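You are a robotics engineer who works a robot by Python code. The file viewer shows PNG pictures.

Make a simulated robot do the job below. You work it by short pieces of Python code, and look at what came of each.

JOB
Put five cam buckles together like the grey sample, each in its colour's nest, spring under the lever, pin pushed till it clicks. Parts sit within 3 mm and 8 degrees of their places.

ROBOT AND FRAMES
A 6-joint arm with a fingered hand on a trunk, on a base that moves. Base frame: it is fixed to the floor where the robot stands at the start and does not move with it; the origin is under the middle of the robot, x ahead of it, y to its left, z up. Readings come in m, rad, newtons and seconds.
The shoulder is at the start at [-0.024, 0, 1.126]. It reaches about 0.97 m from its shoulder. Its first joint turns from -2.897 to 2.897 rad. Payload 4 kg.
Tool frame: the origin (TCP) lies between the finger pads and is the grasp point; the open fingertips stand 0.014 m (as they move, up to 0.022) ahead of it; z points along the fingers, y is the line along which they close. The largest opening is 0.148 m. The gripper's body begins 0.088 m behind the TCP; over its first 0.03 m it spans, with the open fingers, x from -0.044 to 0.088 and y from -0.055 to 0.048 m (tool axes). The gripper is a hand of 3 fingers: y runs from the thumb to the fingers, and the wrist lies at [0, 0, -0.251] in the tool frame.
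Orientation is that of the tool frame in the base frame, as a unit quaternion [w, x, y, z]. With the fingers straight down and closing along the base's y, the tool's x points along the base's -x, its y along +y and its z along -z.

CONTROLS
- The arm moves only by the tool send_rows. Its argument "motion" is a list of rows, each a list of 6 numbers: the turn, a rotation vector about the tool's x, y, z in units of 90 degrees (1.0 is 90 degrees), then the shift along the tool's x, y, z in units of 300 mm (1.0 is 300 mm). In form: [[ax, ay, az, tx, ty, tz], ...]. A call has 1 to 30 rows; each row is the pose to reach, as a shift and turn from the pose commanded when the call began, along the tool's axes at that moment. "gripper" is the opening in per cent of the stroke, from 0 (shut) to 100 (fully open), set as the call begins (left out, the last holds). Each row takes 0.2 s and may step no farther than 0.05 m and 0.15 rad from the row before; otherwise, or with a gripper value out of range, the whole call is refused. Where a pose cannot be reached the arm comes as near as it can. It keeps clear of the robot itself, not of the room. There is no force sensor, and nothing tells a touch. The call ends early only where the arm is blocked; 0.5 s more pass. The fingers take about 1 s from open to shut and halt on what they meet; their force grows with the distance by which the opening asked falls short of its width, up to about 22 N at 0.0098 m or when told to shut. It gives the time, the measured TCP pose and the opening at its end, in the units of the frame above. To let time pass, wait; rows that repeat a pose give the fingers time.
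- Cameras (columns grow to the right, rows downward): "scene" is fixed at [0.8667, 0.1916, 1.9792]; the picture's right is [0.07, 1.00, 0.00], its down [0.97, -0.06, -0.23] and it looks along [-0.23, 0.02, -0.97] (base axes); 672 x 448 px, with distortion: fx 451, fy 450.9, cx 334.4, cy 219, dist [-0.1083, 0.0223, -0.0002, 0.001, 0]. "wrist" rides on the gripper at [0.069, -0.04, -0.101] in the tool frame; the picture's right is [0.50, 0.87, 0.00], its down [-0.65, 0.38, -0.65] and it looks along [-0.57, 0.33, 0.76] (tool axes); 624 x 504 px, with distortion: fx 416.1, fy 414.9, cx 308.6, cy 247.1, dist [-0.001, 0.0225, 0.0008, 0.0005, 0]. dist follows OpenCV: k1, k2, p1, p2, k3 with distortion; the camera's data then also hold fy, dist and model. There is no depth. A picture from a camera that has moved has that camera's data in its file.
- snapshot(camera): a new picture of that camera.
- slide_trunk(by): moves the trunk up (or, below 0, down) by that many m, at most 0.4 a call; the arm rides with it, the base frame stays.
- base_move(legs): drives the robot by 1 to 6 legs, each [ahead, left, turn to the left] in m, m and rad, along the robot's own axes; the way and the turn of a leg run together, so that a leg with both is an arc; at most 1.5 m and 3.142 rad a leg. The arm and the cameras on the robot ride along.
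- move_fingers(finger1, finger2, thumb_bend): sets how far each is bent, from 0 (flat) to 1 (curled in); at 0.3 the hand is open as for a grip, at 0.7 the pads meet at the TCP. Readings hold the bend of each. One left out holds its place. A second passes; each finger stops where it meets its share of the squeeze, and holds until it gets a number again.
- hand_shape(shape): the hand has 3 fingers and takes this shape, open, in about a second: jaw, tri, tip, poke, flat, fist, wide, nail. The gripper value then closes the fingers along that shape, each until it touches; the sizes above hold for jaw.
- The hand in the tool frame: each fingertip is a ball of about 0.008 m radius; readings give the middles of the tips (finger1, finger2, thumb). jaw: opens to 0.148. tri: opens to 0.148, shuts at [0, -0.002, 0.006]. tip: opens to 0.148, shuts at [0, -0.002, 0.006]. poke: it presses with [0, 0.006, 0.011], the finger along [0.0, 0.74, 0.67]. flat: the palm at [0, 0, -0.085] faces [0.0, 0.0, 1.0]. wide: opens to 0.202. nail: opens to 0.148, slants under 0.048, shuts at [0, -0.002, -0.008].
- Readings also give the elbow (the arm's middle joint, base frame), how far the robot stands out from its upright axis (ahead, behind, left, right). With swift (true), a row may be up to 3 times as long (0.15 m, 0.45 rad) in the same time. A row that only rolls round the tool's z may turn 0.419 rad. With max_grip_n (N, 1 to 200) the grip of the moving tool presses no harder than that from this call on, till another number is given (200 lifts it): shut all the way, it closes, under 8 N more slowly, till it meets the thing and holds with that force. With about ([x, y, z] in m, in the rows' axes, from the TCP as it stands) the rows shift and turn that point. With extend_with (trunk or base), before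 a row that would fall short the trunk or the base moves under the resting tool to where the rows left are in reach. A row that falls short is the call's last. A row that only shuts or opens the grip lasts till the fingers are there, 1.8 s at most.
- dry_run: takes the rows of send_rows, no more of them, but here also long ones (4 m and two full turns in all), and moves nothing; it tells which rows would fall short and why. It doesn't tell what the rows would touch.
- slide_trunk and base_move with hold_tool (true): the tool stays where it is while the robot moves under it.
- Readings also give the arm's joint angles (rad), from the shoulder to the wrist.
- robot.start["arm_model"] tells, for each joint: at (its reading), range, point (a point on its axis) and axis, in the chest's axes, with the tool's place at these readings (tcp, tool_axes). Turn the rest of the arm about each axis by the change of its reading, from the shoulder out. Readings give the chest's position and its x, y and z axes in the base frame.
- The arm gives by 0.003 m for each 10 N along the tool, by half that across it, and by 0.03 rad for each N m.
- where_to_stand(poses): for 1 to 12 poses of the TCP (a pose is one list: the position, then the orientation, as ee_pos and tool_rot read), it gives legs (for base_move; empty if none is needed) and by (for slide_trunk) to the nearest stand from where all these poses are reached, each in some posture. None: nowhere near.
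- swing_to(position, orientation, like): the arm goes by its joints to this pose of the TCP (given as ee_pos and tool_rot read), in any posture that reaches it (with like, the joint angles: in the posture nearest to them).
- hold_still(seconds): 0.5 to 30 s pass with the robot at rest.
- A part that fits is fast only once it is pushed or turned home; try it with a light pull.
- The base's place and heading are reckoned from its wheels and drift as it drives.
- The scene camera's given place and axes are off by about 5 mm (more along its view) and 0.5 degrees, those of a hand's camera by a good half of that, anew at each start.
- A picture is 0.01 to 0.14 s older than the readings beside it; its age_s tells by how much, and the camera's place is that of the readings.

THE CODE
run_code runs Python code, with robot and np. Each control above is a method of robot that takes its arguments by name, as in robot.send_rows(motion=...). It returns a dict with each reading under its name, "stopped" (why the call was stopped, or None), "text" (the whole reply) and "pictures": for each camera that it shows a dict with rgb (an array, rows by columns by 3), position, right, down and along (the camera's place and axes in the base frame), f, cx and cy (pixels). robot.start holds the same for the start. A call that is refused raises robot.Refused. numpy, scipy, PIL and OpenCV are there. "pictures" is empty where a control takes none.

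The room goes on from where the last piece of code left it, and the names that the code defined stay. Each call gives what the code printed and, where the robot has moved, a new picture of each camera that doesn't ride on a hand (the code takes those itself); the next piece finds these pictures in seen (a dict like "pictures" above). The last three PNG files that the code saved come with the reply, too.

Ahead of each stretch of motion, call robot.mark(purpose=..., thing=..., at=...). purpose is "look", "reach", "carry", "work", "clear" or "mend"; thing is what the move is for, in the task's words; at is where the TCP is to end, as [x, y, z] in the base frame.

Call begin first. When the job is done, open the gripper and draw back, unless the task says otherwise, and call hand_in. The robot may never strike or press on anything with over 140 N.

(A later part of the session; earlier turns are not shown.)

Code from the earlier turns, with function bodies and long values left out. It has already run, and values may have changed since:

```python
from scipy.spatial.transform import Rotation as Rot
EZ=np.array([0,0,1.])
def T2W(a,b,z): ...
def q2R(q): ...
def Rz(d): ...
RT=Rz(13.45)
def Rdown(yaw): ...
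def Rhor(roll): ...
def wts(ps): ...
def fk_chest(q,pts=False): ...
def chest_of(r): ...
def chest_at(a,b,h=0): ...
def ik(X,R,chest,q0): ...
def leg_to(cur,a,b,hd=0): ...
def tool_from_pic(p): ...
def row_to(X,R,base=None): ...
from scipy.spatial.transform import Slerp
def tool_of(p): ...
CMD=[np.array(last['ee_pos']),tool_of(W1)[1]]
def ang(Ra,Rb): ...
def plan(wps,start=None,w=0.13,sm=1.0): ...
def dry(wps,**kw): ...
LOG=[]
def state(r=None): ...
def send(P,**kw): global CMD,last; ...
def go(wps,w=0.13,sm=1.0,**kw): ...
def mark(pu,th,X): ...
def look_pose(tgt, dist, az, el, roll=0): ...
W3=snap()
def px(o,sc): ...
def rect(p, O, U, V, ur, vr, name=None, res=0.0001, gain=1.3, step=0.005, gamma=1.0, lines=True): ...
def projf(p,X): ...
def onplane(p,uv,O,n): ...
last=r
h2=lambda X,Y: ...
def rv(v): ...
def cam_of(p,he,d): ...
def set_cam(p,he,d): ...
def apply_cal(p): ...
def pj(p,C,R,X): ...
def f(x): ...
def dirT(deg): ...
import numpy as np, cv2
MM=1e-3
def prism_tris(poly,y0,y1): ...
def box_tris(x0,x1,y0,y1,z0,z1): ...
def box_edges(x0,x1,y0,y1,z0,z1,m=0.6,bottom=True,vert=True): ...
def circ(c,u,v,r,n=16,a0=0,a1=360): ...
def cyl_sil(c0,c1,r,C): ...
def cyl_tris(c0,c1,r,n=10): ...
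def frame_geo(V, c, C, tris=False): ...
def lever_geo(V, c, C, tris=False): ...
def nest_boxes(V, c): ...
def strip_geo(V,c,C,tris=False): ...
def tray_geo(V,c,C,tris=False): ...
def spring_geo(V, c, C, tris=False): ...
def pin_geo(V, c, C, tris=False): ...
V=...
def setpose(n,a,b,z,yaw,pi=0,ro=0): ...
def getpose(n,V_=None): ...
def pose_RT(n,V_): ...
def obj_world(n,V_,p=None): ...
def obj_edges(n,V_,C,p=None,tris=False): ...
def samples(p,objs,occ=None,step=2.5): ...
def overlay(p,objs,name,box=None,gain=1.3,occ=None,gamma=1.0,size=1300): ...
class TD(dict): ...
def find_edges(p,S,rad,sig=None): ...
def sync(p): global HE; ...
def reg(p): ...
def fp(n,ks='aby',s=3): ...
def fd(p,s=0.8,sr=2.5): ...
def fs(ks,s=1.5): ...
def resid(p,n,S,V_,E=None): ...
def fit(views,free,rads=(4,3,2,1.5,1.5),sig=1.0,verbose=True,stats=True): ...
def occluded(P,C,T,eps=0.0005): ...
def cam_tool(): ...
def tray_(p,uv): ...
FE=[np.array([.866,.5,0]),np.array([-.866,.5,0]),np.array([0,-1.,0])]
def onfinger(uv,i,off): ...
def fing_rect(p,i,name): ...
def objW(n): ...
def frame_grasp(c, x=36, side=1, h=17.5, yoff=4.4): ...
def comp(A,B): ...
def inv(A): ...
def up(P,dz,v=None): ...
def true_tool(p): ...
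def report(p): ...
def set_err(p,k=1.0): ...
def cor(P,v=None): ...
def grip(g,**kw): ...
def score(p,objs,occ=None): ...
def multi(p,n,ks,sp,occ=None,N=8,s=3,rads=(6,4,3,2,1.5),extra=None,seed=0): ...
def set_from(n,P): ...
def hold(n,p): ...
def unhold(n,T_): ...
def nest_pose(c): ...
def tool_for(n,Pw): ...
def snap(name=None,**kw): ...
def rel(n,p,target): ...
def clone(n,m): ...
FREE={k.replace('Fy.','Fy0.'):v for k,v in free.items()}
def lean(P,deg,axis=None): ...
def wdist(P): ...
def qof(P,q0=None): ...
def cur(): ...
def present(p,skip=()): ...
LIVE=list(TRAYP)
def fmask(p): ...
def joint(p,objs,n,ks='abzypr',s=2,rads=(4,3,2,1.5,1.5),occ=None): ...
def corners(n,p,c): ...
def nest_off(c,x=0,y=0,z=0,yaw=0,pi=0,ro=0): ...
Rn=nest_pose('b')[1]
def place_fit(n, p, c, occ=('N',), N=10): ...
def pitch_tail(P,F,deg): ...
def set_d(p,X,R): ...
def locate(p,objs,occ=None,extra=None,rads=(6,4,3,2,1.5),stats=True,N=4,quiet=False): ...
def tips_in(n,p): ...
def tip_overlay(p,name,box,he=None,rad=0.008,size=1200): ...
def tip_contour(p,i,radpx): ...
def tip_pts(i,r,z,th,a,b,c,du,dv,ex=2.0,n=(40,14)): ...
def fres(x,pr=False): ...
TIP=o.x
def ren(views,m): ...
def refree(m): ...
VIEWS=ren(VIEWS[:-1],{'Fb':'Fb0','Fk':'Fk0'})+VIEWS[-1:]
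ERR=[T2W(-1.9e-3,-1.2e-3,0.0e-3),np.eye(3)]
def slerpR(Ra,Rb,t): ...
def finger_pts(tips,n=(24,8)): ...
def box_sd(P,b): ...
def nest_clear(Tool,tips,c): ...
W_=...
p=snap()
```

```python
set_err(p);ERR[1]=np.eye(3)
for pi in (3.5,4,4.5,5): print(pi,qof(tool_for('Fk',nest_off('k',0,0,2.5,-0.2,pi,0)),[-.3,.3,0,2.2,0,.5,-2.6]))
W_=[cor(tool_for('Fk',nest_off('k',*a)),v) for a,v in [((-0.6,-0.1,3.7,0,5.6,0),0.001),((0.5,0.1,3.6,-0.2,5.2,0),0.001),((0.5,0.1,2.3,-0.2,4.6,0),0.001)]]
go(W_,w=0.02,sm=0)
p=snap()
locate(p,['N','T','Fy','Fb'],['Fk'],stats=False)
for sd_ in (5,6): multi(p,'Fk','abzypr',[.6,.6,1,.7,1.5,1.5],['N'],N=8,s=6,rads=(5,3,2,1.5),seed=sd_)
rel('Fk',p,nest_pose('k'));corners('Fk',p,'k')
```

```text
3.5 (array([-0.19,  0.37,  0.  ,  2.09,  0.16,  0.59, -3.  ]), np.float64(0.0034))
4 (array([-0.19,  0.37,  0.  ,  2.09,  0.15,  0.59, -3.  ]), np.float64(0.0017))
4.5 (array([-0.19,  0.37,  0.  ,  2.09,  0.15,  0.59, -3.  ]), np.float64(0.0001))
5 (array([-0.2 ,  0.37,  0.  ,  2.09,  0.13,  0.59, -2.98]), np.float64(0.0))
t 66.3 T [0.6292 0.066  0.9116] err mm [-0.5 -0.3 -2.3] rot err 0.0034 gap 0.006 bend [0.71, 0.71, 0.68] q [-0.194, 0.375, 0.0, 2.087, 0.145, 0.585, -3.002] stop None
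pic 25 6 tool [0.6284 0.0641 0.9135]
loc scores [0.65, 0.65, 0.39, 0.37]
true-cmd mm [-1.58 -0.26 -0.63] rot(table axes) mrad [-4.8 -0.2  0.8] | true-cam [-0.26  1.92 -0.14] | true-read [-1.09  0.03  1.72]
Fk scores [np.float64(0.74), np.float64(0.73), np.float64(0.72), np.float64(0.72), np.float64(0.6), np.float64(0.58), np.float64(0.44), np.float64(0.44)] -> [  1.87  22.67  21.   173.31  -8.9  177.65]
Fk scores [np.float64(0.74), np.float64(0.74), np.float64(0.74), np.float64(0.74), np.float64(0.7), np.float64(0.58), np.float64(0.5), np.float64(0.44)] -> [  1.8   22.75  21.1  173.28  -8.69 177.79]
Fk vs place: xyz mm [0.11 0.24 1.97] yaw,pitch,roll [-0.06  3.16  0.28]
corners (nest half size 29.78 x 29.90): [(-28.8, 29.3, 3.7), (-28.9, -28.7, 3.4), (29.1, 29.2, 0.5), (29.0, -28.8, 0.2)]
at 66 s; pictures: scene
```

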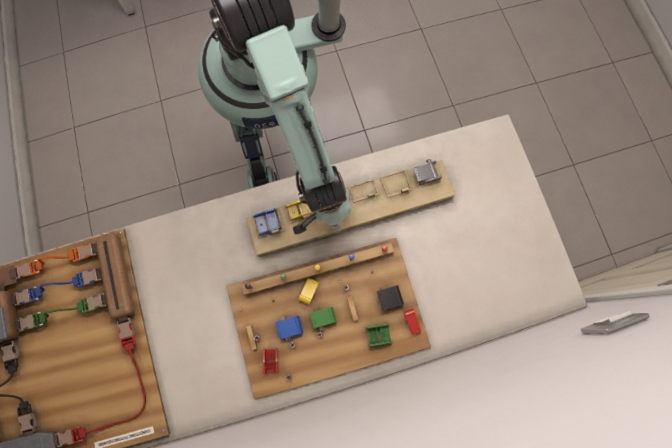

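```python
def bend(r): return float(0.3+(82-r)/185)
def fingers(r1,r2,rt):
    global last
    kw={k:bend(r) for k,r in (('finger1',r1),('finger2',r2),('thumb_bend',rt)) if r is not None}
    r=robot.move_fingers(**kw);last=r;LOG.append(r);state();print((np.array(r['fingertips'])/MM).round(1).tolist());return r
go([(CMD[0]+Rn@np.array([-0.3,0,-1.5])*MM,CMD[1],0.001)],sm=0)
V.pop('Fk.held');set_from('Fk',(RT.T@nest_pose('k')[0],RT.T@nest_pose('k')[1]))
here=cur()
mark('clear','black buckle frame',here[0]+EZ*0.04)
fingers(12,12,21)
go([(here[0]+Rn@np.array([0,1.5,4])*MM,here[1],0.005),(here[0]+Rn@np.array([0,2,38])*MM,Rz(-8)@here[1],0.02)],sm=0.6)
p=snap();locate(p,['N','T','Fy','Fb'],['Fk'],stats=False)
multi(p,'Fk','abzypr',[.5,.5,.5,1,1,1],['N'],N=6,s=3,rads=(4,3,2,1.5));corners('Fk',p,'k')
overlay(p,['Fk','N'],'a.png',(200,0,540,330),gain=1.4,gamma=0.7,size=900)
fp_=finger_pts(np.array([FE[0]*.012,FE[1]*.012,FE[2]*.021])+[0,0,.006]);print([(P[:,1].min().round(1),P[:,1].max().round(1),P[:,2].max().round(1)) for P in fp_])
```

```text
t 66.9 T [0.6296 0.0655 0.9115] err mm [-0.1 -0.5 -0.9] rot err 0.0024 gap 0.0061 bend [0.71, 0.71, 0.68] q [-0.192, 0.377, 0.0, 2.087, 0.145, 0.583, -3.002] stop None
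t 67.9 T [0.6294 0.0656 0.9114] err mm [-0.3 -0.4 -1. ] rot err 0.0039 gap 0.0134 bend [0.68, 0.66, 0.63] q [-0.194, 0.377, 0.0, 2.087, 0.145, 0.583, -3.002] stop None
[[11.3, 6.4, 5.2], [-13.5, 6.6, 5.7], [-0.2, -20.9, 4.9]]
t 69.0 T [0.6265 0.0642 0.9494] err mm [-1.2 -1.7 -1. ] rot err 0.0053 gap 0.015 bend [0.67, 0.67, 0.63] q [-0.194, 0.284, 0.0, 2.096, 0.136, 0.648, -2.848] stop None
pic 26 6 tool [0.6256 0.0644 0.9496]
loc scores [0.66, 0.47, 0.46, 0.39]
true-cmd mm [-1.92 -0.61 -0.28] rot(table axes) mrad [-4.7 -2.9  0.9] | true-cam [0.14 0.95 0.53] | true-read [-0.75  1.1   0.76]
Fk scores [np.float64(0.82), np.float64(0.82), np.float64(0.82), np.float64(0.81), np.float64(0.76), np.float64(0.47)] -> [604.61  69.17 891.17  91.25   0.41   1.17]
corners (nest half size 29.78 x 29.90): [(-29.0, 28.6, 0.5), (-28.1, -29.4, -0.7), (29.0, 29.5, 0.1), (29.9, -28.5, -1.1)]
[(np.float64(-2.7), np.float64(25.7), np.float64(15.8)), (np.float64(-2.7), np.float64(25.7), np.float64(15.8)), (np.float64(-43.8), np.float64(-13.8), np.float64(14.0))]
at 69 s; pictures: scene, a.png
```

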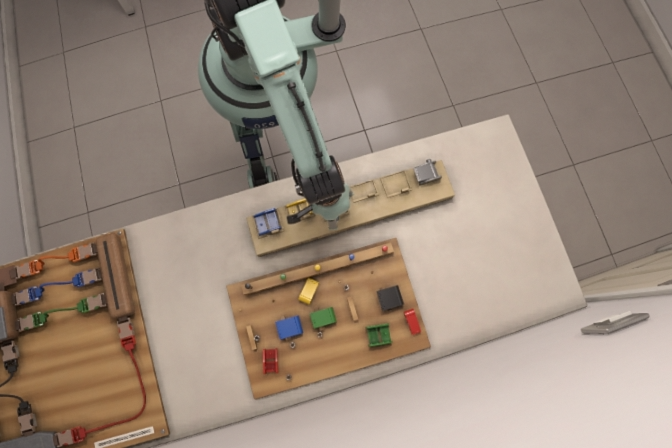

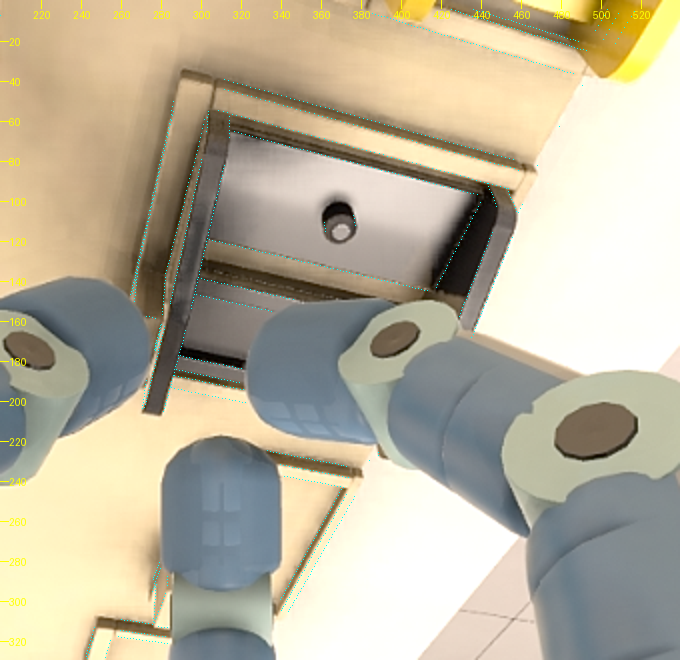

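```python
print(last['fingertips'])
VIEWS.append((p,['N','Fy','Fk']));FREE.update(fp('Fk','abzy'))
F=objW('Fg');G=lean(pitch_tail(comp(F,frame_grasp('g',22,-1,17.0,5.6)),F,8),2.5,F[1][:,0])
D=comp(inv(F),G);print((np.array(last['fingertips'])@D[1].T+D[0])/MM+[29,0,0],wdist(G),qof(G,[0,1,0,.8,0,1,0]))
ERR=[T2W(-1.2e-3,-2.0e-3,0.6e-3),np.eye(3)]
here=cur()
mark('reach','green buckle frame',G[0])
go([(T2W(0.74,0.075,0.985),Rdown(0)),cor((G[0]+T2W(-0.03,0,0.055),G[1])),cor(up(G,0.025),0.025)],w=0.14)
p=snap('a.png',sc=1)
locate(p,LIVE+['T'],stats=True)
```

```text
[[0.0109, 0.0068, 0.006], [-0.0115, 0.007, 0.006], [0.0001, -0.0206, 0.0066]]
[[ 11.2061  -8.6258  15.7811]
 [ 33.3881  -8.562   18.9043]
 [ 21.9845 -36.0394  15.4939]] 0.7202 (array([-0.26,  1.22,  0.  ,  0.42, -0.18,  1.38,  0.4 ]), np.float64(0.0))
t 74.7 T [0.9273 0.0915 0.9144] err mm [-0.7 -2.3 -2.2] rot err 0.0046 gap 0.015 bend [0.67, 0.67, 0.63] q [-0.258, 1.185, 0.0, 0.429, -0.183, 1.405, 0.393] stop None
pic 27 6 tool [0.9268 0.0907 0.9157]
27:Fr n163 in0.88 r0.29; 27:Fg n321 in0.89 r0.29; 27:Lg n71 in0.62 r0.55; 27:Lb n58 in0.93 r0.31; 27:Lk n141 in0.75 r0.35; 27:Ly n12 in0.00 r0.00; 27:S2 n22 in0.59 r0.46; 27:S3 n27 in0.56 r0.48; 27:S5 n22 in0.86 r0.36; 27:T n241 in0.68 r0.40;
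d27 0=0.06(0.04) 1=0.91(0.06) 2=1.78(0.08) 3=-1.11(0.79) 4=0.98(0.36) 5=-0.31(0.27)
loc scores [0.67, 0.66, 0.66, 0.65]
true-cmd mm [-1.01 -2.28  0.82] rot(table axes) mrad [ 3.8 -5.4  0.9] | true-cam [0.27 0.87 1.78] | true-read [-0.28  0.03  3.04]
at 75 s; pictures: scene, a.png
```

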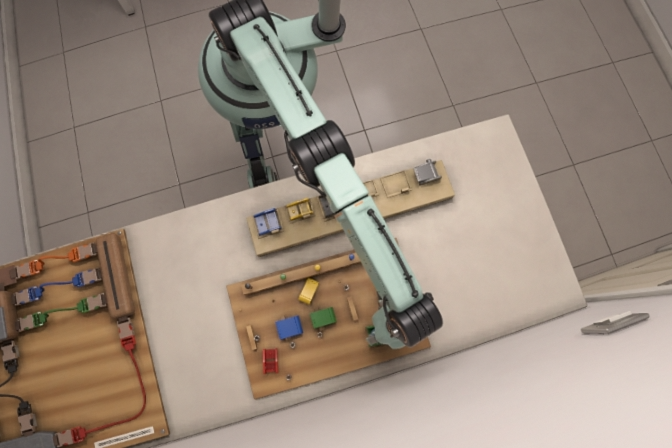

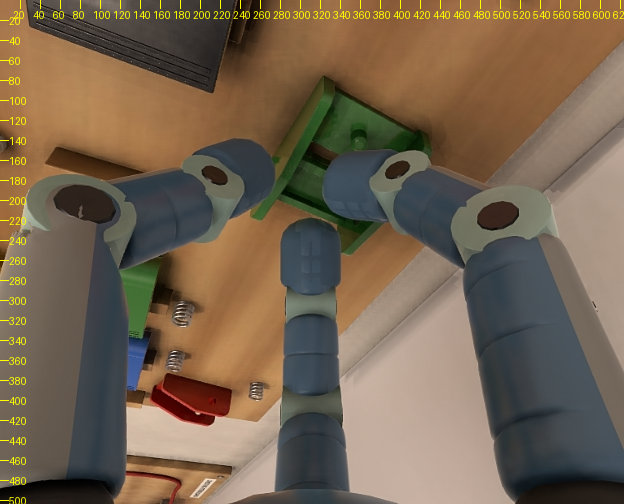

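```python
def frame_sd(P,c):
    # P in frame axes, mm; signed distances to walls, floor, ribs, peg
    w=V['w'+c]/2;x=P[:,0]+29;y=P[:,1];z=P[:,2];o={}
    for nm,sg in (('wall+',1),('wall-',-1)):
        q=np.c_[np.maximum(-x,x-58),np.abs(y-sg*(w-2))-2,np.maximum(z-23,(z-13-x/3)*0.949)]
        o[nm]=np.linalg.norm(np.maximum(q,0),axis=1)+np.minimum(q.max(1),0)
    Q=np.c_[x,y,z]
    o['floor']=box_sd(Q,(2,24,-w,w,0,3.2));o['rib']=np.minimum(box_sd(Q,(30,34,-w,w,0,8)),box_sd(Q,(50,54,-w,w,0,8)))
    q=np.c_[np.hypot(x-12.5,y)-2.5,z-10];o['peg']=np.linalg.norm(np.maximum(q,0),axis=1)+np.minimum(q.max(1),0)
    return o
def frame_clear(Fp,Tool,tips,c):
    D=comp(inv(Fp),Tool)
    for nm,P in zip(('f1','f2','th'),finger_pts(tips)):
        print(nm,{k:round(float(v.min()),1) for k,v in frame_sd(P@D[1].T+D[0]/MM,c).items()})
frame_clear(F,G,last['fingertips'],'g')
G2=lean(pitch_tail(comp(F,frame_grasp('g',23,-1,18.0,5.0)),F,6),3,F[1][:,0]);frame_clear(F,G2,last['fingertips'],'g');print(wdist(G2))
D=comp(inv(F),G2);print((np.array(last['fingertips'])@D[1].T+D[0])/MM+[29,0,0])
```

```text
f1 {'wall+': 13.8, 'wall-': 1.8, 'floor': 2.4, 'rib': 13.8, 'peg': -1.1}
f2 {'wall+': 12.2, 'wall-': 1.8, 'floor': 10.5, 'rib': 1.9, 'peg': 13.5}
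th {'wall+': 48.0, 'wall-': 5.8, 'floor': 11.7, 'rib': 10.7, 'peg': 28.2}
f1 {'wall+': 15.0, 'wall-': 1.3, 'floor': 3.9, 'rib': 13.5, 'peg': -0.1}
f2 {'wall+': 12.9, 'wall-': 1.2, 'floor': 11.6, 'rib': 2.7, 'peg': 14.8}
th {'wall+': 48.6, 'wall-': 6.4, 'floor': 12.8, 'rib': 11.2, 'peg': 29.1}
0.7141
[[ 12.1597  -9.2352  17.2181]
 [ 34.437   -9.158   19.5668]
 [ 22.9633 -36.6255  16.3155]]
at 75 s; pictures: none, as the robot has not moved
```

```python
G=lean(pitch_tail(comp(F,frame_grasp('g',23,-1,17.3,4.6)),F,6.5),3,F[1][:,0]);frame_clear(F,G,last['fingertips'],'g')
set_err(p);ERR[1]=np.eye(3)
go([cor((G[0]+EZ*0.009+F[1][:,1]*0.0006,G[1]),0.012),cor(G,0.006)],sm=0.6)
fingers(None,None,8)
p=snap()
locate(p,[n for n in LIVE if n!='Fg']+['T'],['Fg'],stats=False)
clone('Fg','Fg0')
multi(p,'Fg','aby',[1,1,2],['T'],N=8,s=8,rads=(8,6,4,3,2))
multi(p,'Fg','abzypr',.6,['T'],N=6,rads=(4,3,2,1.5));print(tips_in('Fg',p)+[29,0,0])
overlay(p,['Fg'],'a.png',(210,90,490,330),gain=1.8,size=900)
```

```text
f1 {'wall+': 15.0, 'wall-': 0.8, 'floor': 3.1, 'rib': 13.2, 'peg': -0.4}
f2 {'wall+': 13.1, 'wall-': 0.8, 'floor': 11.1, 'rib': 2.1, 'peg': 14.7}
th {'wall+': 49.0, 'wall-': 6.8, 'floor': 12.6, 'rib': 11.1, 'peg': 29.4}
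t 75.7 T [0.9263 0.0904 0.8912] err mm [-0.3 -2.7 -0.5] rot err 0.0044 gap 0.015 bend [0.67, 0.67, 0.63] q [-0.25, 1.171, 0.0, 0.527, -0.166, 1.309, 0.398] stop None
t 77.0 T [0.9263 0.0905 0.8915] err mm [-0.4 -2.6 -0.2] rot err 0.0042 gap 0.0051 bend [0.66, 0.66, 0.7] q [-0.25, 1.171, 0.0, 0.527, -0.166, 1.309, 0.398] stop None
[[11.7, 7.9, 6.9], [-11.8, 8.5, 5.4], [0.3, -7.7, 7.6]]
pic 28 6 tool [0.9251 0.0923 0.8924]
loc scores [0.62, 0.6, 0.6, 0.56]
true-cmd mm [-0.95 -1.4   1.17] rot(table axes) mrad [ 0.5 -1.3 -0.1] | true-cam [ 0.61 -0.6   0.54] | true-read [-0.57  1.17  1.39]
Fg scores [np.float64(0.42), np.float64(0.42), np.float64(0.42), np.float64(0.42), np.float64(0.39), np.float64(0.29), np.float64(0.28), np.float64(0.22)] -> [941.9   81.86   0.   -98.64   0.     0.  ]
Fg scores [np.float64(0.48), np.float64(0.47), np.float64(0.44), np.float64(0.41), np.float64(0.4), np.float64(0.24)] -> [942.14  81.67  -0.2  -98.56  -0.32   0.45]
[[ 10.7  -9.3  16.2]
 [ 34.   -8.9  20.3]
 [ 22.2 -24.9  16.1]]
at 77 s; pictures: scene, a.png
```

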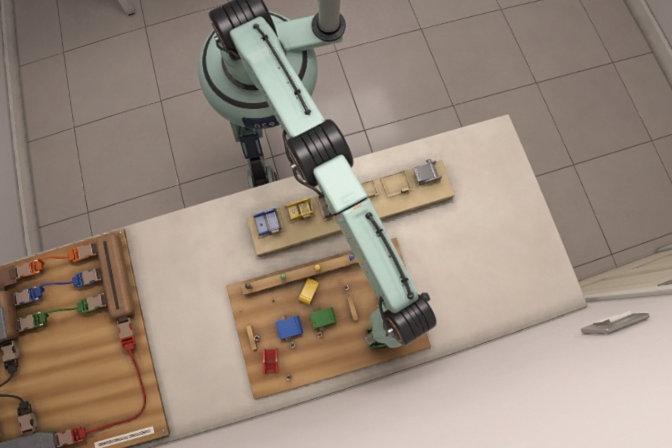

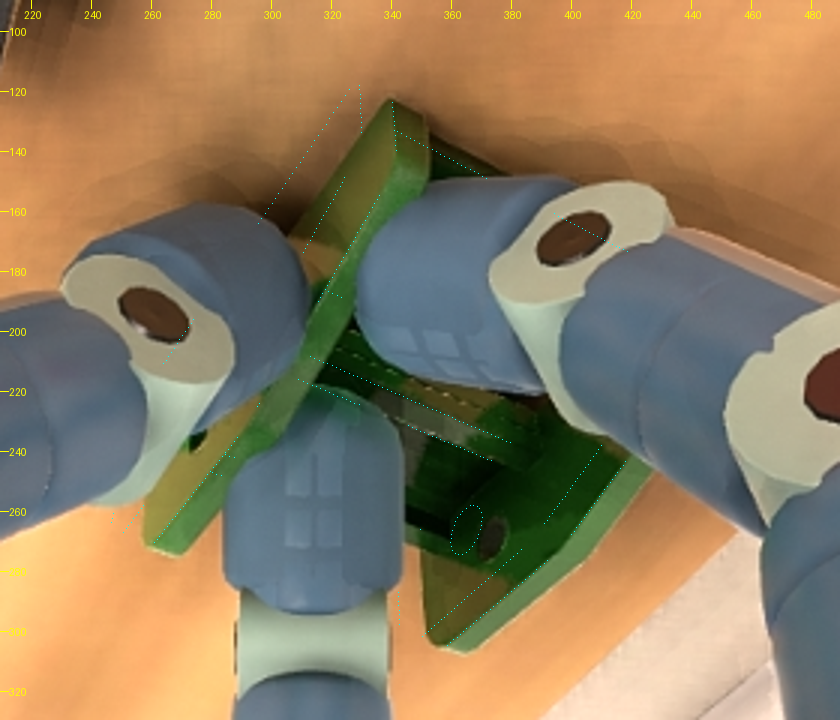

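```python
setpose('Fg',945.8,81.0,0,-98.6)
multi(p,'Fg','aby',[.7,.7,1],['T'],N=6,s=8,rads=(6,4,3,2))
multi(p,'Fg','abzypr',.6,['T'],N=6,rads=(4,3,2,1.5));print(tips_in('Fg',p)+[29,0,0])
if score(p,['Fg'],['T'])>0.6:
    hold('Fg',p);print(getpose('Fg'))
    ERR=[T2W(-1.9e-3,0.0e-3,-0.3e-3),np.eye(3)]
    Tn=tool_for('Fg',nest_pose('g'));pre=tool_for('Fg',nest_off('g',-0.5,3.5,11,0,0,0))
    print(qof(pre,[-.7,.3,0,2.2,0,.5,-2.2]),nest_clear(Tn,last['fingertips'],'g')[2])
    here=cur()
    wps=[up(here,0.025,0.015),(here[0]+T2W(-0.03,0.005,0.075),here[1],0.03),(T2W(0.78,0.17,0.99),Rdown(0)),cor((pre[0]+T2W(0.005,0,0.055),pre[1]),0.035),cor(up(pre,0.022),0.025),cor(pre,0.012)]
    r=dry(wps,w=0.14)
    if 'every row' in r['text']:
        mark('carry','green buckle frame',Tn[0])
        go(wps,w=0.14)
        p=snap();print(last['fingertips'])
        for sd_ in (0,1): multi(p,'Fg','abzypr',[.8,.8,1,1.5,2,2],None,N=12,s=6,rads=(7,5,3,2,1.5),seed=sd_)
        locate(p,['N','Fk'],['Fg'])
        rel('Fg',p,nest_pose('g'));corners('Fg',p,'g')
        overlay(p,['Fg','N'],'a.png',(200,20,540,360),gain=1.4,size=1100)
```

```text
Fg scores [np.float64(0.7), np.float64(0.7), np.float64(0.7), np.float64(0.7), np.float64(0.7), np.float64(0.69)] -> [945.84  81.4    0.   -98.54   0.     0.  ]
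Fg scores [np.float64(0.73), np.float64(0.72), np.float64(0.72), np.float64(0.66), np.float64(0.58), np.float64(0.55)] -> [946.29  80.87  -0.57 -98.48  -0.14   0.54]
[[ 10.5 -13.5  16.6]
 [ 33.7 -13.1  20.7]
 [ 21.9 -29.1  16.5]]
[ -4.7751  20.6437  26.016  179.9585  -6.3199 177.4744]
(array([-0.55,  0.43,  0.  ,  1.94,  0.08,  0.64, -2.71]), np.float64(0.0)) [48.1, 4.2, 16.7, 30.5, 2.1]
30 would fall short: row 26, 27, 28, 29, 30 (row 26: joint 6 at its end (1 is at the shoulder); short by 0.002 m and 0.698 rad; another posture of the arm reaches the last pose; with extend_with the robot looks for a place from which the rows are in reach)
fingertips at the last pose, as now bent (base frame): [[0.541, 0.353, 0.917], [0.535, 0.375, 0.921], [0.554, 0.368, 0.918]]
at 77 s; pictures: scene
```

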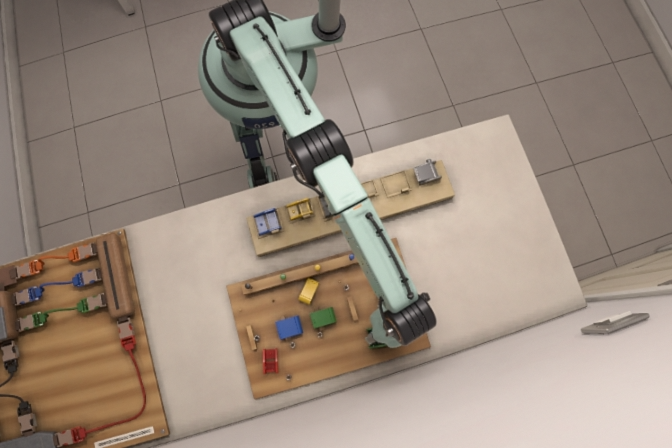

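```python
def rows_of(P):
    out=[];prev=np.zeros(3)
    for X,R in P:
        r=np.array(row_to(X,R));v=r[:3];n=np.linalg.norm(v)
        if n>1e-6:
            v2=v*(n-4)/n
            if np.linalg.norm(v2-prev)<np.linalg.norm(v-prev): r[:3]=v2
        prev=r[:3].copy();out.append([float(x) for x in r])
    return out
def dry(wps,**kw):
    P=plan(wps,**kw);n=len(P)
    if len(P)>30: P=[P[i] for i in np.linspace(0,len(P)-1,30).astype(int)]
    r=robot.dry_run(motion=rows_of(P));print(n,r['text'].split('\nfingertips')[0]);return r
def send(P,**kw):
    global last,CMD
    while P:
        ch_,P=P[:30],P[30:]
        r=robot.send_rows(motion=rows_of(ch_),**kw);last=r;LOG.append(r)
        if r['stopped']:
            print('STOPPED',r['text']);CMD=[np.array(r['ee_pos']),q2R(r['tool_rot'])];return r
        CMD=[ch_[-1][0].copy(),ch_[-1][1].copy()]
    state();return r
def plan(wps,start=None,w=0.13,sm=1.0,wz=0.25):
    X0,R0=start or CMD
    Xs=[X0];Rs=[R0];ts=[0.]
    for wp_ in wps:
        X,R=wp_[0],wp_[1];v=wp_[2] if len(wp_)>2 else 0.04
        dt=max(np.linalg.norm(X-Xs[-1])/v,ang(Rs[-1],R)/w,1e-3)
        Xs.append(np.array(X,float));Rs.append(R);ts.append(ts[-1]+dt)
    ts=np.array(ts);Xs=np.array(Xs);sl=Slerp(ts,Rot.from_matrix(np.array(Rs)))
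    if ts[-1]<1.5: sm=0
    T=ts[-1]+2*sm;n=max(1,int(np.ceil(T-0.02)));out=[]
    for k in range(1,n+1):
        t=np.clip(k*T/n-sm+np.linspace(-sm,sm,9),0,ts[-1])
        X=np.array([np.interp(t,ts,Xs[:,i]).mean() for i in range(3)])
        out.append((X,sl(t).mean().as_matrix()))
    out[-1]=(Xs[-1],Rs[-1])
    return out
Ra=Rz(20)@here[1];Rb=Rz(-15)@pre[1]
wps=[up(here,0.025,0.02),(here[0]+T2W(-0.03,0.005,0.075),Ra,0.03),(T2W(0.78,0.17,0.99),Rdown(0)),cor((pre[0]+T2W(0.005,0,0.06),Rb),0.035),cor(up(pre,0.025),0.025),cor(pre,0.014)]
r=dry(wps,w=0.145)
if 'every row' in r['text']:
    mark('carry','green buckle frame',Tn[0])
    go(wps,w=0.145)
    p=snap();print(last['fingertips'])
    for sd_ in (0,1): multi(p,'Fg','abzypr',[.8,.8,1,1.5,2,2],None,N=12,s=6,rads=(7,5,3,2,1.5),seed=sd_)
    locate(p,['N','Fk'],['Fg'])
    rel('Fg',p,nest_pose('g'));corners('Fg',p,'g')
    overlay(p,['Fg','N'],'a.png',(200,20,540,360),gain=1.4,size=1100)
```

```text
28 every row is in reach
t 82.9 T [0.6164 0.2281 0.925 ] err mm [-1.5 -1.1 -2.1] rot err 0.0053 gap 0.0049 bend [0.67, 0.67, 0.69] q [-0.55, 0.435, 0.0, 1.944, 0.084, 0.634, -2.709] stop None
pic 29 6 tool [0.6169 0.2276 0.9259]
[[0.0132, 0.0059, 0.0063], [-0.0126, 0.0054, 0.0059], [-0.0008, -0.0098, 0.0057]]
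Fg scores [np.float64(0.79), np.float64(0.44), np.float64(0.43), np.float64(0.41), np.float64(0.4), np.float64(0.35), np.float64(0.35), np.float64(0.31), np.float64(0.29), np.float64(0.28), np.float64(0.27), np.float64(0.26)] -> [ -3.3   17.37  25.68 179.32  -8.02 175.18]
Fg scores [np.float64(0.79), np.float64(0.79), np.float64(0.79), np.float64(0.79), np.float64(0.79), np.float64(0.79), np.float64(0.79), np.float64(0.79), np.float64(0.79), np.float64(0.55), np.float64(0.54), np.float64(0.49)] -> [ -3.31  17.38  25.7  179.29  -8.01 175.23]
29:N n573 in0.69 r0.37;
d29 0=-0.91(0.07) 1=2.36(0.04) 2=0.04(0.14) 3=-3.44(1.61) 4=5.56(0.89) 5=2.58(1.04)
loc scores [0.57, 0.55, 0.37, 0.35]
true-cmd mm [-1.28  0.84 -1.16] rot(table axes) mrad [-5.2  2.8 -5. ] | true-cam [-0.34  2.51  0.04] | true-read [0.17 1.98 0.98]
Fg vs place: xyz mm [-1.19 -0.35 10.18] yaw,pitch,roll [ 0.46  1.95 -2.16]
corners (nest half size 29.78 x 23.99): [(-30.4, 22.5, 10.3), (-30.0, -23.6, 12.0), (27.6, 22.9, 8.3), (28.0, -23.2, 10.1)]
at 83 s; pictures: scene, a.png
```

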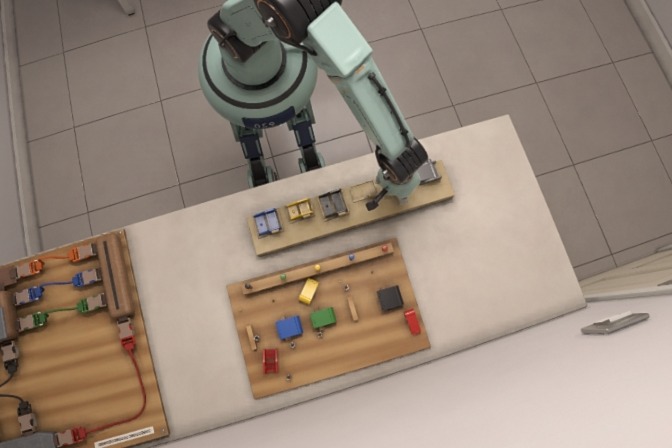

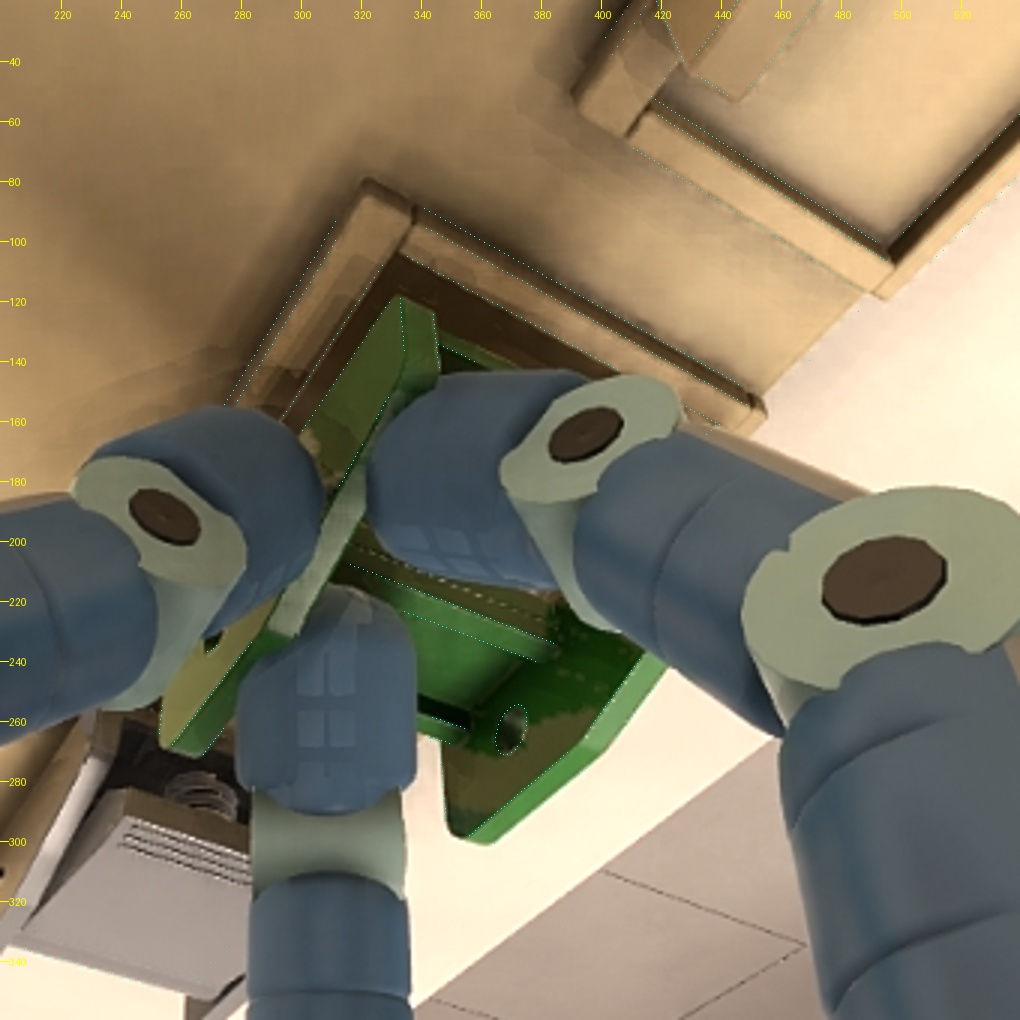

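```python
V['ws']=46.0
setpose('Fs',597.0,320.5,V['N.z'],90.4);setpose('Ls',597.0,333.5,V['N.z']+13,90.4)
multi(W3,'Fs','aby',[1.5,1.5,1],['Ls','N'],N=8,rads=(7,5,3,2,1.5));V['Ls.a']=V['Fs.a'];V['Ls.b']=V['Fs.b']+13
multi(W3,'Ls','abzp',[.5,.5,.5,1],['Fs'],N=6,rads=(5,3,2,1.5))
VIEWS[4]=(W3,['N','Fs','Ls'])
clone('Fg','Fg1');VIEWS=ren(VIEWS,{'Fg':'Fg0'});refree({'Fg':'Fg0'})
VIEWS.append((p,['N','Fs','Ls','Fg1']))
FREE.update(fp('Fg1','abzypr'));FREE.update(fp('Fs','aby'));FREE.update(fp('Ls','abzyp'));FREE.update(fs('ws'))
for v in VIEWS: FREE.update(fd(v[0],0.9,2.0))
def subfit(views,keys=None,rads=(4,3,2,1.5,1.5),extra=None):
    fr={}
    for v in views: fr.update(fd(v[0],0.9,2.0))
    fr.update(extra or {});fit(views,fr,rads=rads)
subfit([VIEWS[-1]],extra={**fs('nxg nxr',1)})
sd=fit(VIEWS,FREE,rads=(3,2,1.5,1.5),verbose=False)
print({k:round(V[k],2) for k in V if k[:2] in('he','N.','nx','Fs','Ls') or k in 'ws nL ngap ny nh nt ntn ntf'.split()});report(p)
clone('Fg1','Fg');rel('Fg',p,nest_pose('g'));corners('Fg',p,'g')
overlay(p,['Fg','N','Fs','Ls'],'a.png',(180,0,624,380),gain=1.4,size=1400)
```

```text
Fs scores [np.float64(0.66), np.float64(0.65), np.float64(0.64), np.float64(0.5), np.float64(0.46), np.float64(0.41), np.float64(0.35), np.float64(0.34)] -> [597.32 321.16 891.44  90.28   0.     0.  ]
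Ls scores [np.float64(0.78), np.float64(0.78), np.float64(0.78), np.float64(0.78), np.float64(0.71), np.float64(0.59)] -> [596.82 332.75 905.38  90.4   -0.13   0.  ]
29:N n542 in0.68 r0.36; 29:Fs n140 in0.91 r0.35; 29:Ls n93 in0.74 r0.37; 29:Fg1 n224 in0.92 r0.22;
d29 0=-0.48(0.12) 1=1.36(0.26) 2=1.16(0.17) 3=-0.75(1.57) 4=2.19(1.11) 5=-0.51(0.60)
nxg=385.40(0.21) nxr=300.87(0.23)
{'ws': 46.08, 'nL': 59.55, 'ngap': 1.79, 'ny': 3.05, 'nh': 4.14, 'nt': 3.71, 'ntn': 2.28, 'ntf': 5.68, 'nxb': 48.52, 'nxy': 132.8, 'nxk': 217.09, 'nxr': 301.47, 'nxg': 385.85, 'N.a': 573.21, 'N.b': -148.94, 'N.z': 891.38, 'N.y': 90.36, 'N.p': 0.0, 'N.r': 0.0, 'he.0': -2.19, 'he.1': 0.44, 'he.2': -0.61, 'he.3': 6.24, 'he.4': -2.92, 'he.5': -3.61, 'Fs.a': 597.6, 'Fs.b': 321.12, 'Fs.z': 891.44, 'Fs.y': 90.29, 'Fs.p': 0.0, 'Fs.r': 0.0, 'Ls.a': 597.43, 'Ls.b': 333.08, 'Ls.z': 905.11, 'Ls.y': 90.25, 'Ls.p': -0.52, 'Ls.r': 0.0}
true-cmd mm [-1.14 -0.11 -0.66] rot(table axes) mrad [-0.7  0.4 -4.3] | true-cam [-0.19  1.56  0.53] | true-read [0.32 1.03 1.47]
Fg vs place: xyz mm [-1.62 -0.51 10.91] yaw,pitch,roll [ 0.55  1.78 -2.21]
corners (nest half size 29.77 x 23.93): [(-30.9, 22.2, 10.9), (-30.4, -23.8, 12.7), (27.1, 22.8, 9.1), (27.6, -23.2, 10.9)]
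at 83 s; pictures: a.png
```

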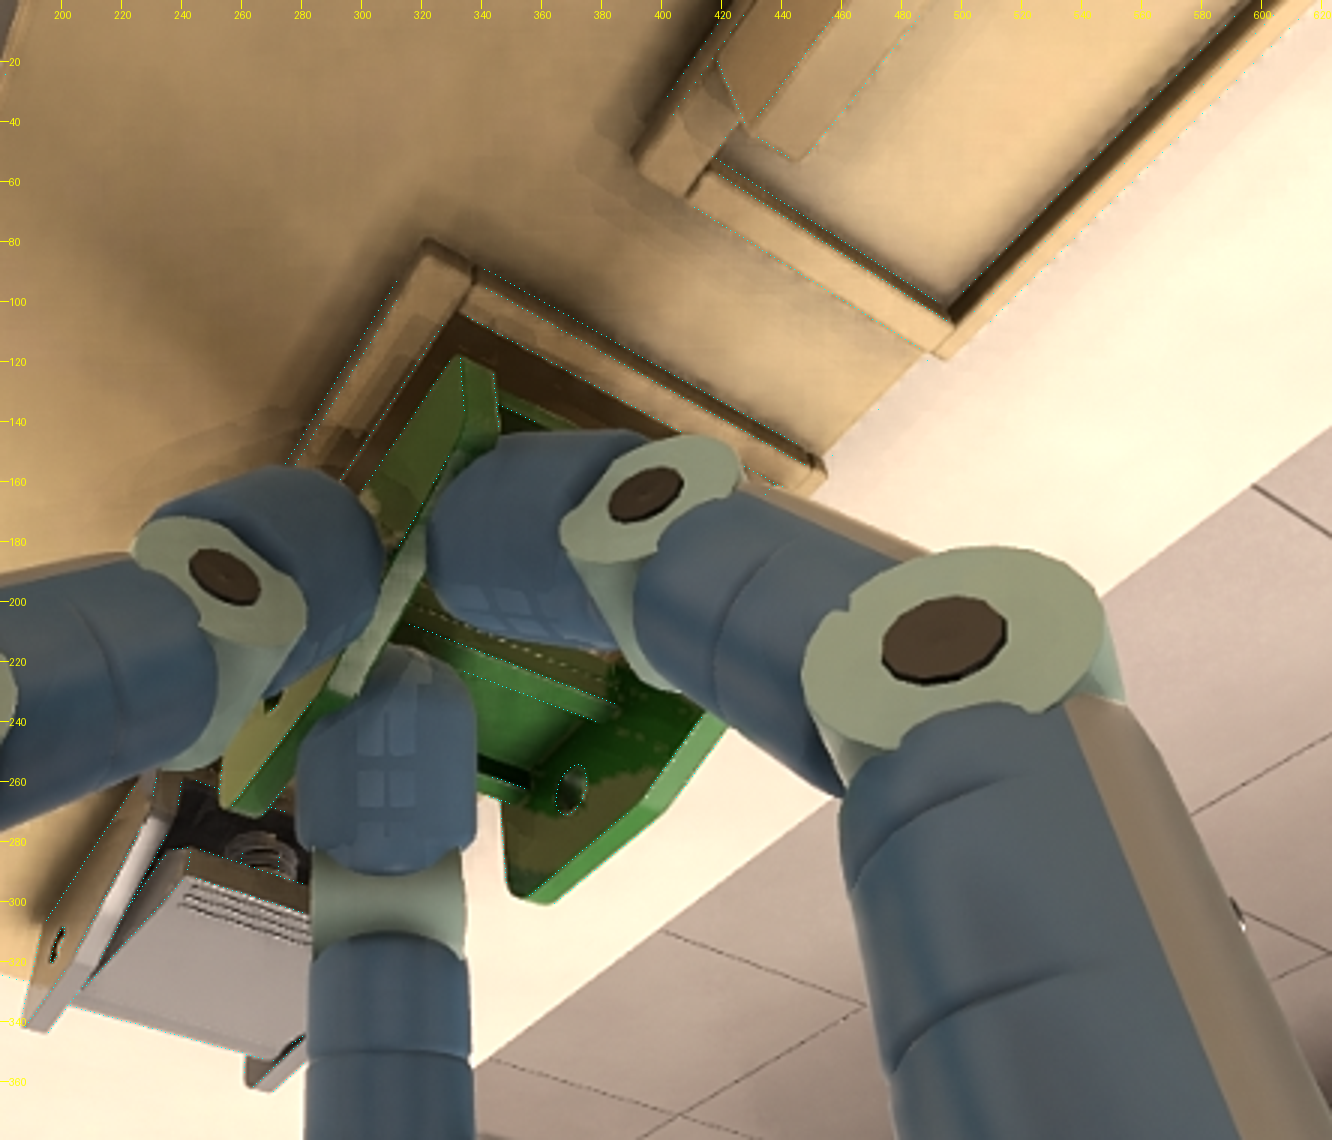

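```python
def place_frame(c,p):
    n='F'+c;set_err(p);ERR[1]=np.eye(3);hw=V['w'+c]/2;ro=np.degrees(1.7/hw)
    W_=[cor(tool_for(n,nest_off(c,*a)),v) for a,v in [((-0.9,1.4,9.0,0,2.5,ro*.7),0.003),((-0.9,1.4,5.4,0,2.5,ro),0.002),((0.1,-0.1,5.0,0,2.5,ro),0.0008),((0.1,-0.1,4.2,0,2.3,ro*.9),0.0008),((0,0,0.0,0,0,0),0.0015)]]
    go(W_,w=0.035,sm=0.4)
place_frame('g',p)
p=snap()
locate(p,['N','Fs','Ls'],['Fg'],stats=False)
place_fit('Fg',p,'g',N=6)
overlay(p,['Fg','N'],'a.png',(220,60,520,330),gain=1.4,size=900)
```

```text
t 85.6 T [0.6173 0.2298 0.9142] err mm [-0.9 -0.1 -1.1] rot err 0.0031 gap 0.005 bend [0.67, 0.67, 0.69] q [-0.527, 0.469, 0.0, 1.93, 0.161, 0.641, -2.779] stop None
pic 30 6 tool [0.6159 0.2289 0.9149]
loc scores [0.62, 0.61, 0.61, 0.49]
true-cmd mm [-1.53  0.05 -0.3 ] rot(table axes) mrad [-2.5 -0.6 -2.6] | true-cam [0.69 1.12 0.12] | true-read [-0.67  0.16  0.78]
Fg scores [np.float64(0.59), np.float64(0.51), np.float64(0.51), np.float64(0.48), np.float64(0.47), np.float64(0.39)] -> [ -8.57  20.16  30.95 180.86  -4.28 177.99]
Fg scores [np.float64(0.56), np.float64(0.5), np.float64(0.45), np.float64(0.42), np.float64(0.39), np.float64(0.38)] -> [ -8.46  19.87  30.61 179.91  -4.4  178.28]
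Fg vs place: xyz mm [ 5.89  3.52 -4.1 ] yaw,pitch,roll [-2.07 -3.52  2.87]
corners (nest half size 29.77 x 23.93): [(-22.3, 27.6, -4.7), (-23.8, -18.4, -7.0), (35.6, 25.5, -1.2), (34.1, -20.5, -3.5)]
at 86 s; pictures: scene, a.png
```

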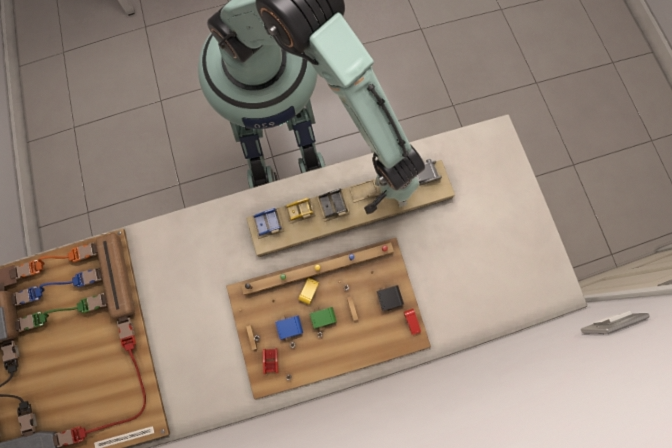

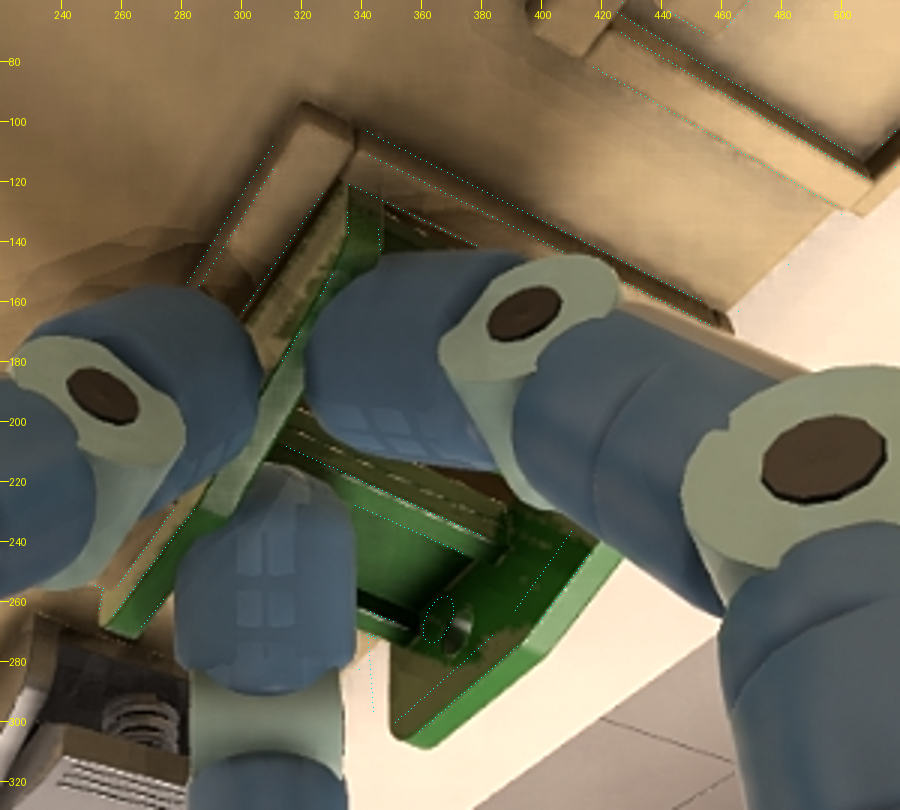

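```python
def place_fit(n,p,c,occ=('N',),N=4):
    res=[];st=[getpose(n)];hw=V['w'+c]/2;ro=np.degrees(2.5/hw)
    for a in [(0,0,0,0,0,0),(0,.6,2.5,0,0,ro),(0,-.6,2.5,0,0,-ro),(-.7,0,2.5,0,5,0),(.7,0,2.5,0,-5,0)]:
        set_from(n,comp(inv(true_tool(p)),nest_off(c,*a)));st.append(getpose(n))
    import io,contextlib
    for i,s0 in enumerate(st):
        setpose(n,*s0)
        with contextlib.redirect_stdout(io.StringIO()): multi(p,n,'abzypr',[.4,.4,.5,.5,.8,1],list(occ),N=N,s=1.5,rads=(4,3,2,1.5,1.5),seed=3+i)
        res.append((score(p,[n],list(occ)),getpose(n)))
    print('fits',[round(float(r[0]),2) for r in res])
    res.sort(key=lambda r:-r[0]);setpose(n,*res[0][1]);rel(n,p,nest_pose(c));corners(n,p,c);print(getpose(n))
clone('Fg1','Fg');place_fit('Fg',p,'g')
overlay(p,['Fg','N'],'a.png',(220,60,520,330),gain=1.6,size=1200)
```

```text
fits [0.5, 0.5, 0.72, 0.51, 0.62, 0.67]
Fg vs place: xyz mm [-0.94  0.71  3.37] yaw,pitch,roll [0.55 0.17 4.41]
corners (nest half size 29.77 x 23.93): [(-30.2, 23.4, 5.2), (-29.7, -22.5, 1.7), (27.8, 24.0, 5.1), (28.3, -22.0, 1.5)]
[  -2.9119   17.8693   22.3991  178.5436   -8.1697 -180.1367]
at 86 s; pictures: a.png
```

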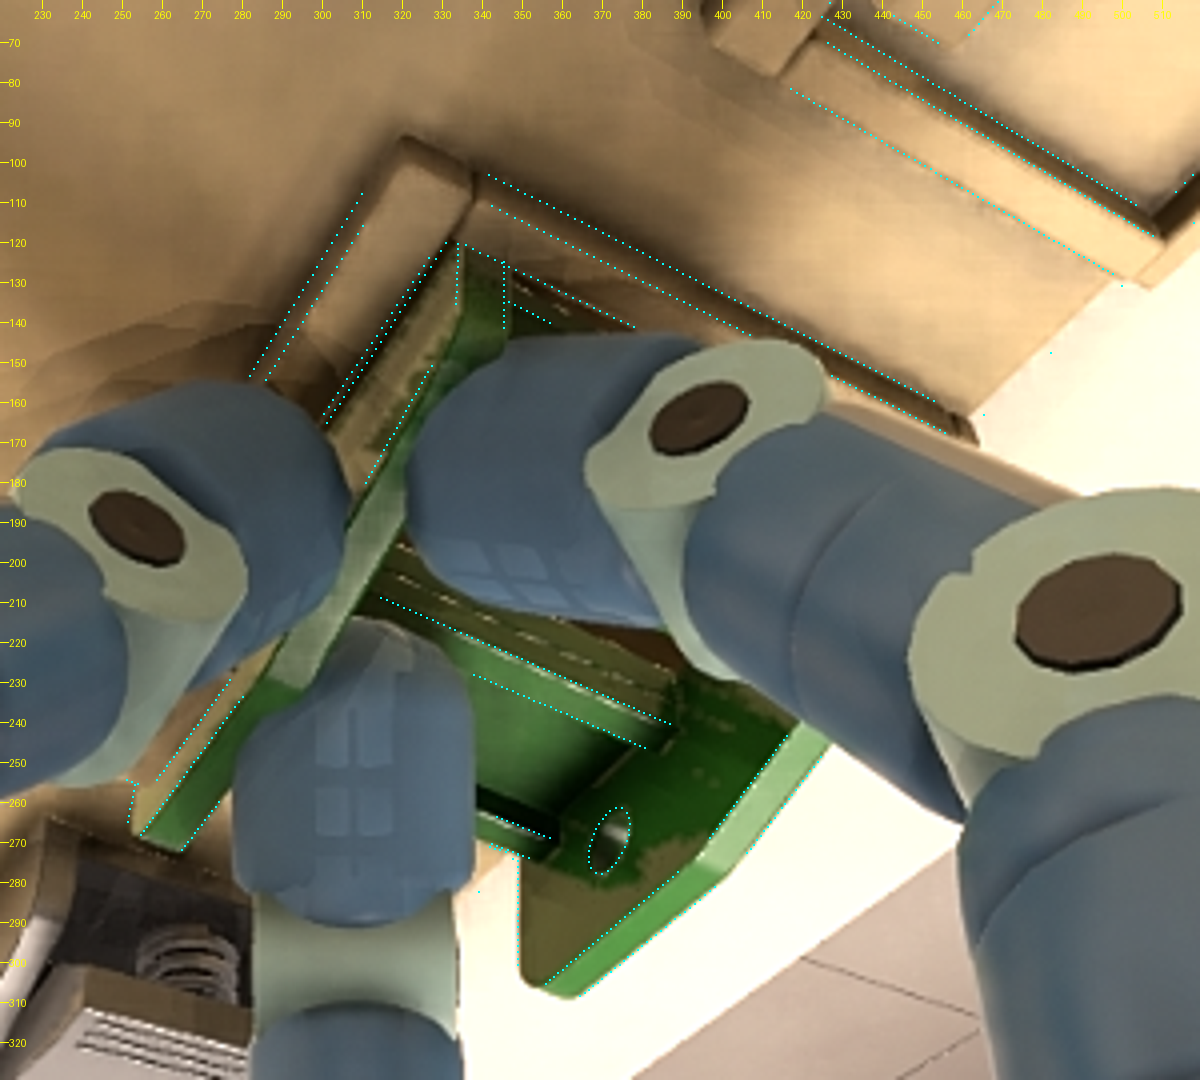

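```python
Rn=nest_pose('g')[1]
mark('mend','green buckle frame',CMD[0]+Rn@np.array([1.1,-.7,-1.3])*MM)
Rq=Rz(-0.5)@CMD[1]
go([(CMD[0]+Rn@np.array([1.3,-1.0,0])*MM,Rq,0.001),(CMD[0]+Rn@np.array([1.1,-.6,-1.4])*MM,Rq,0.001)],sm=0)
p=snap()
locate(p,['N','Fs','Ls'],['Fg'],stats=False)
place_fit('Fg',p,'g')
overlay(p,['Fg','N'],'a.png',(220,60,520,330),gain=1.6,size=900)
```

```text
t 86.8 T [0.6174 0.2303 0.913 ] err mm [-1.3 -0.7 -0.9] rot err 0.0048 gap 0.0049 bend [0.67, 0.67, 0.69] q [-0.527, 0.471, 0.0, 1.929, 0.161, 0.639, -2.77] stop None
pic 31 6 tool [0.6174 0.2299 0.9147]
loc scores [0.62, 0.62, 0.45, 0.44]
true-cmd mm [-1.3  -0.86  0.78] rot(table axes) mrad [-2.7 -1.5 -2.7] | true-cam [ 0.03  0.31 -0.  ] | true-read [ 0.04 -0.14  1.67]
fits [0.84, 0.45, 0.84, 0.53, 0.58, 0.65]
Fg vs place: xyz mm [-0.27  0.73  2.55] yaw,pitch,roll [0.33 0.18 5.3 ]
corners (nest half size 29.77 x 23.93): [(-29.4, 23.5, 4.8), (-29.1, -22.4, 0.5), (28.6, 23.8, 4.6), (28.9, -22.0, 0.3)]
[  -3.1204   18.7563   22.998   178.2507   -8.1961 -179.1596]
at 87 s; pictures: scene, a.png
```

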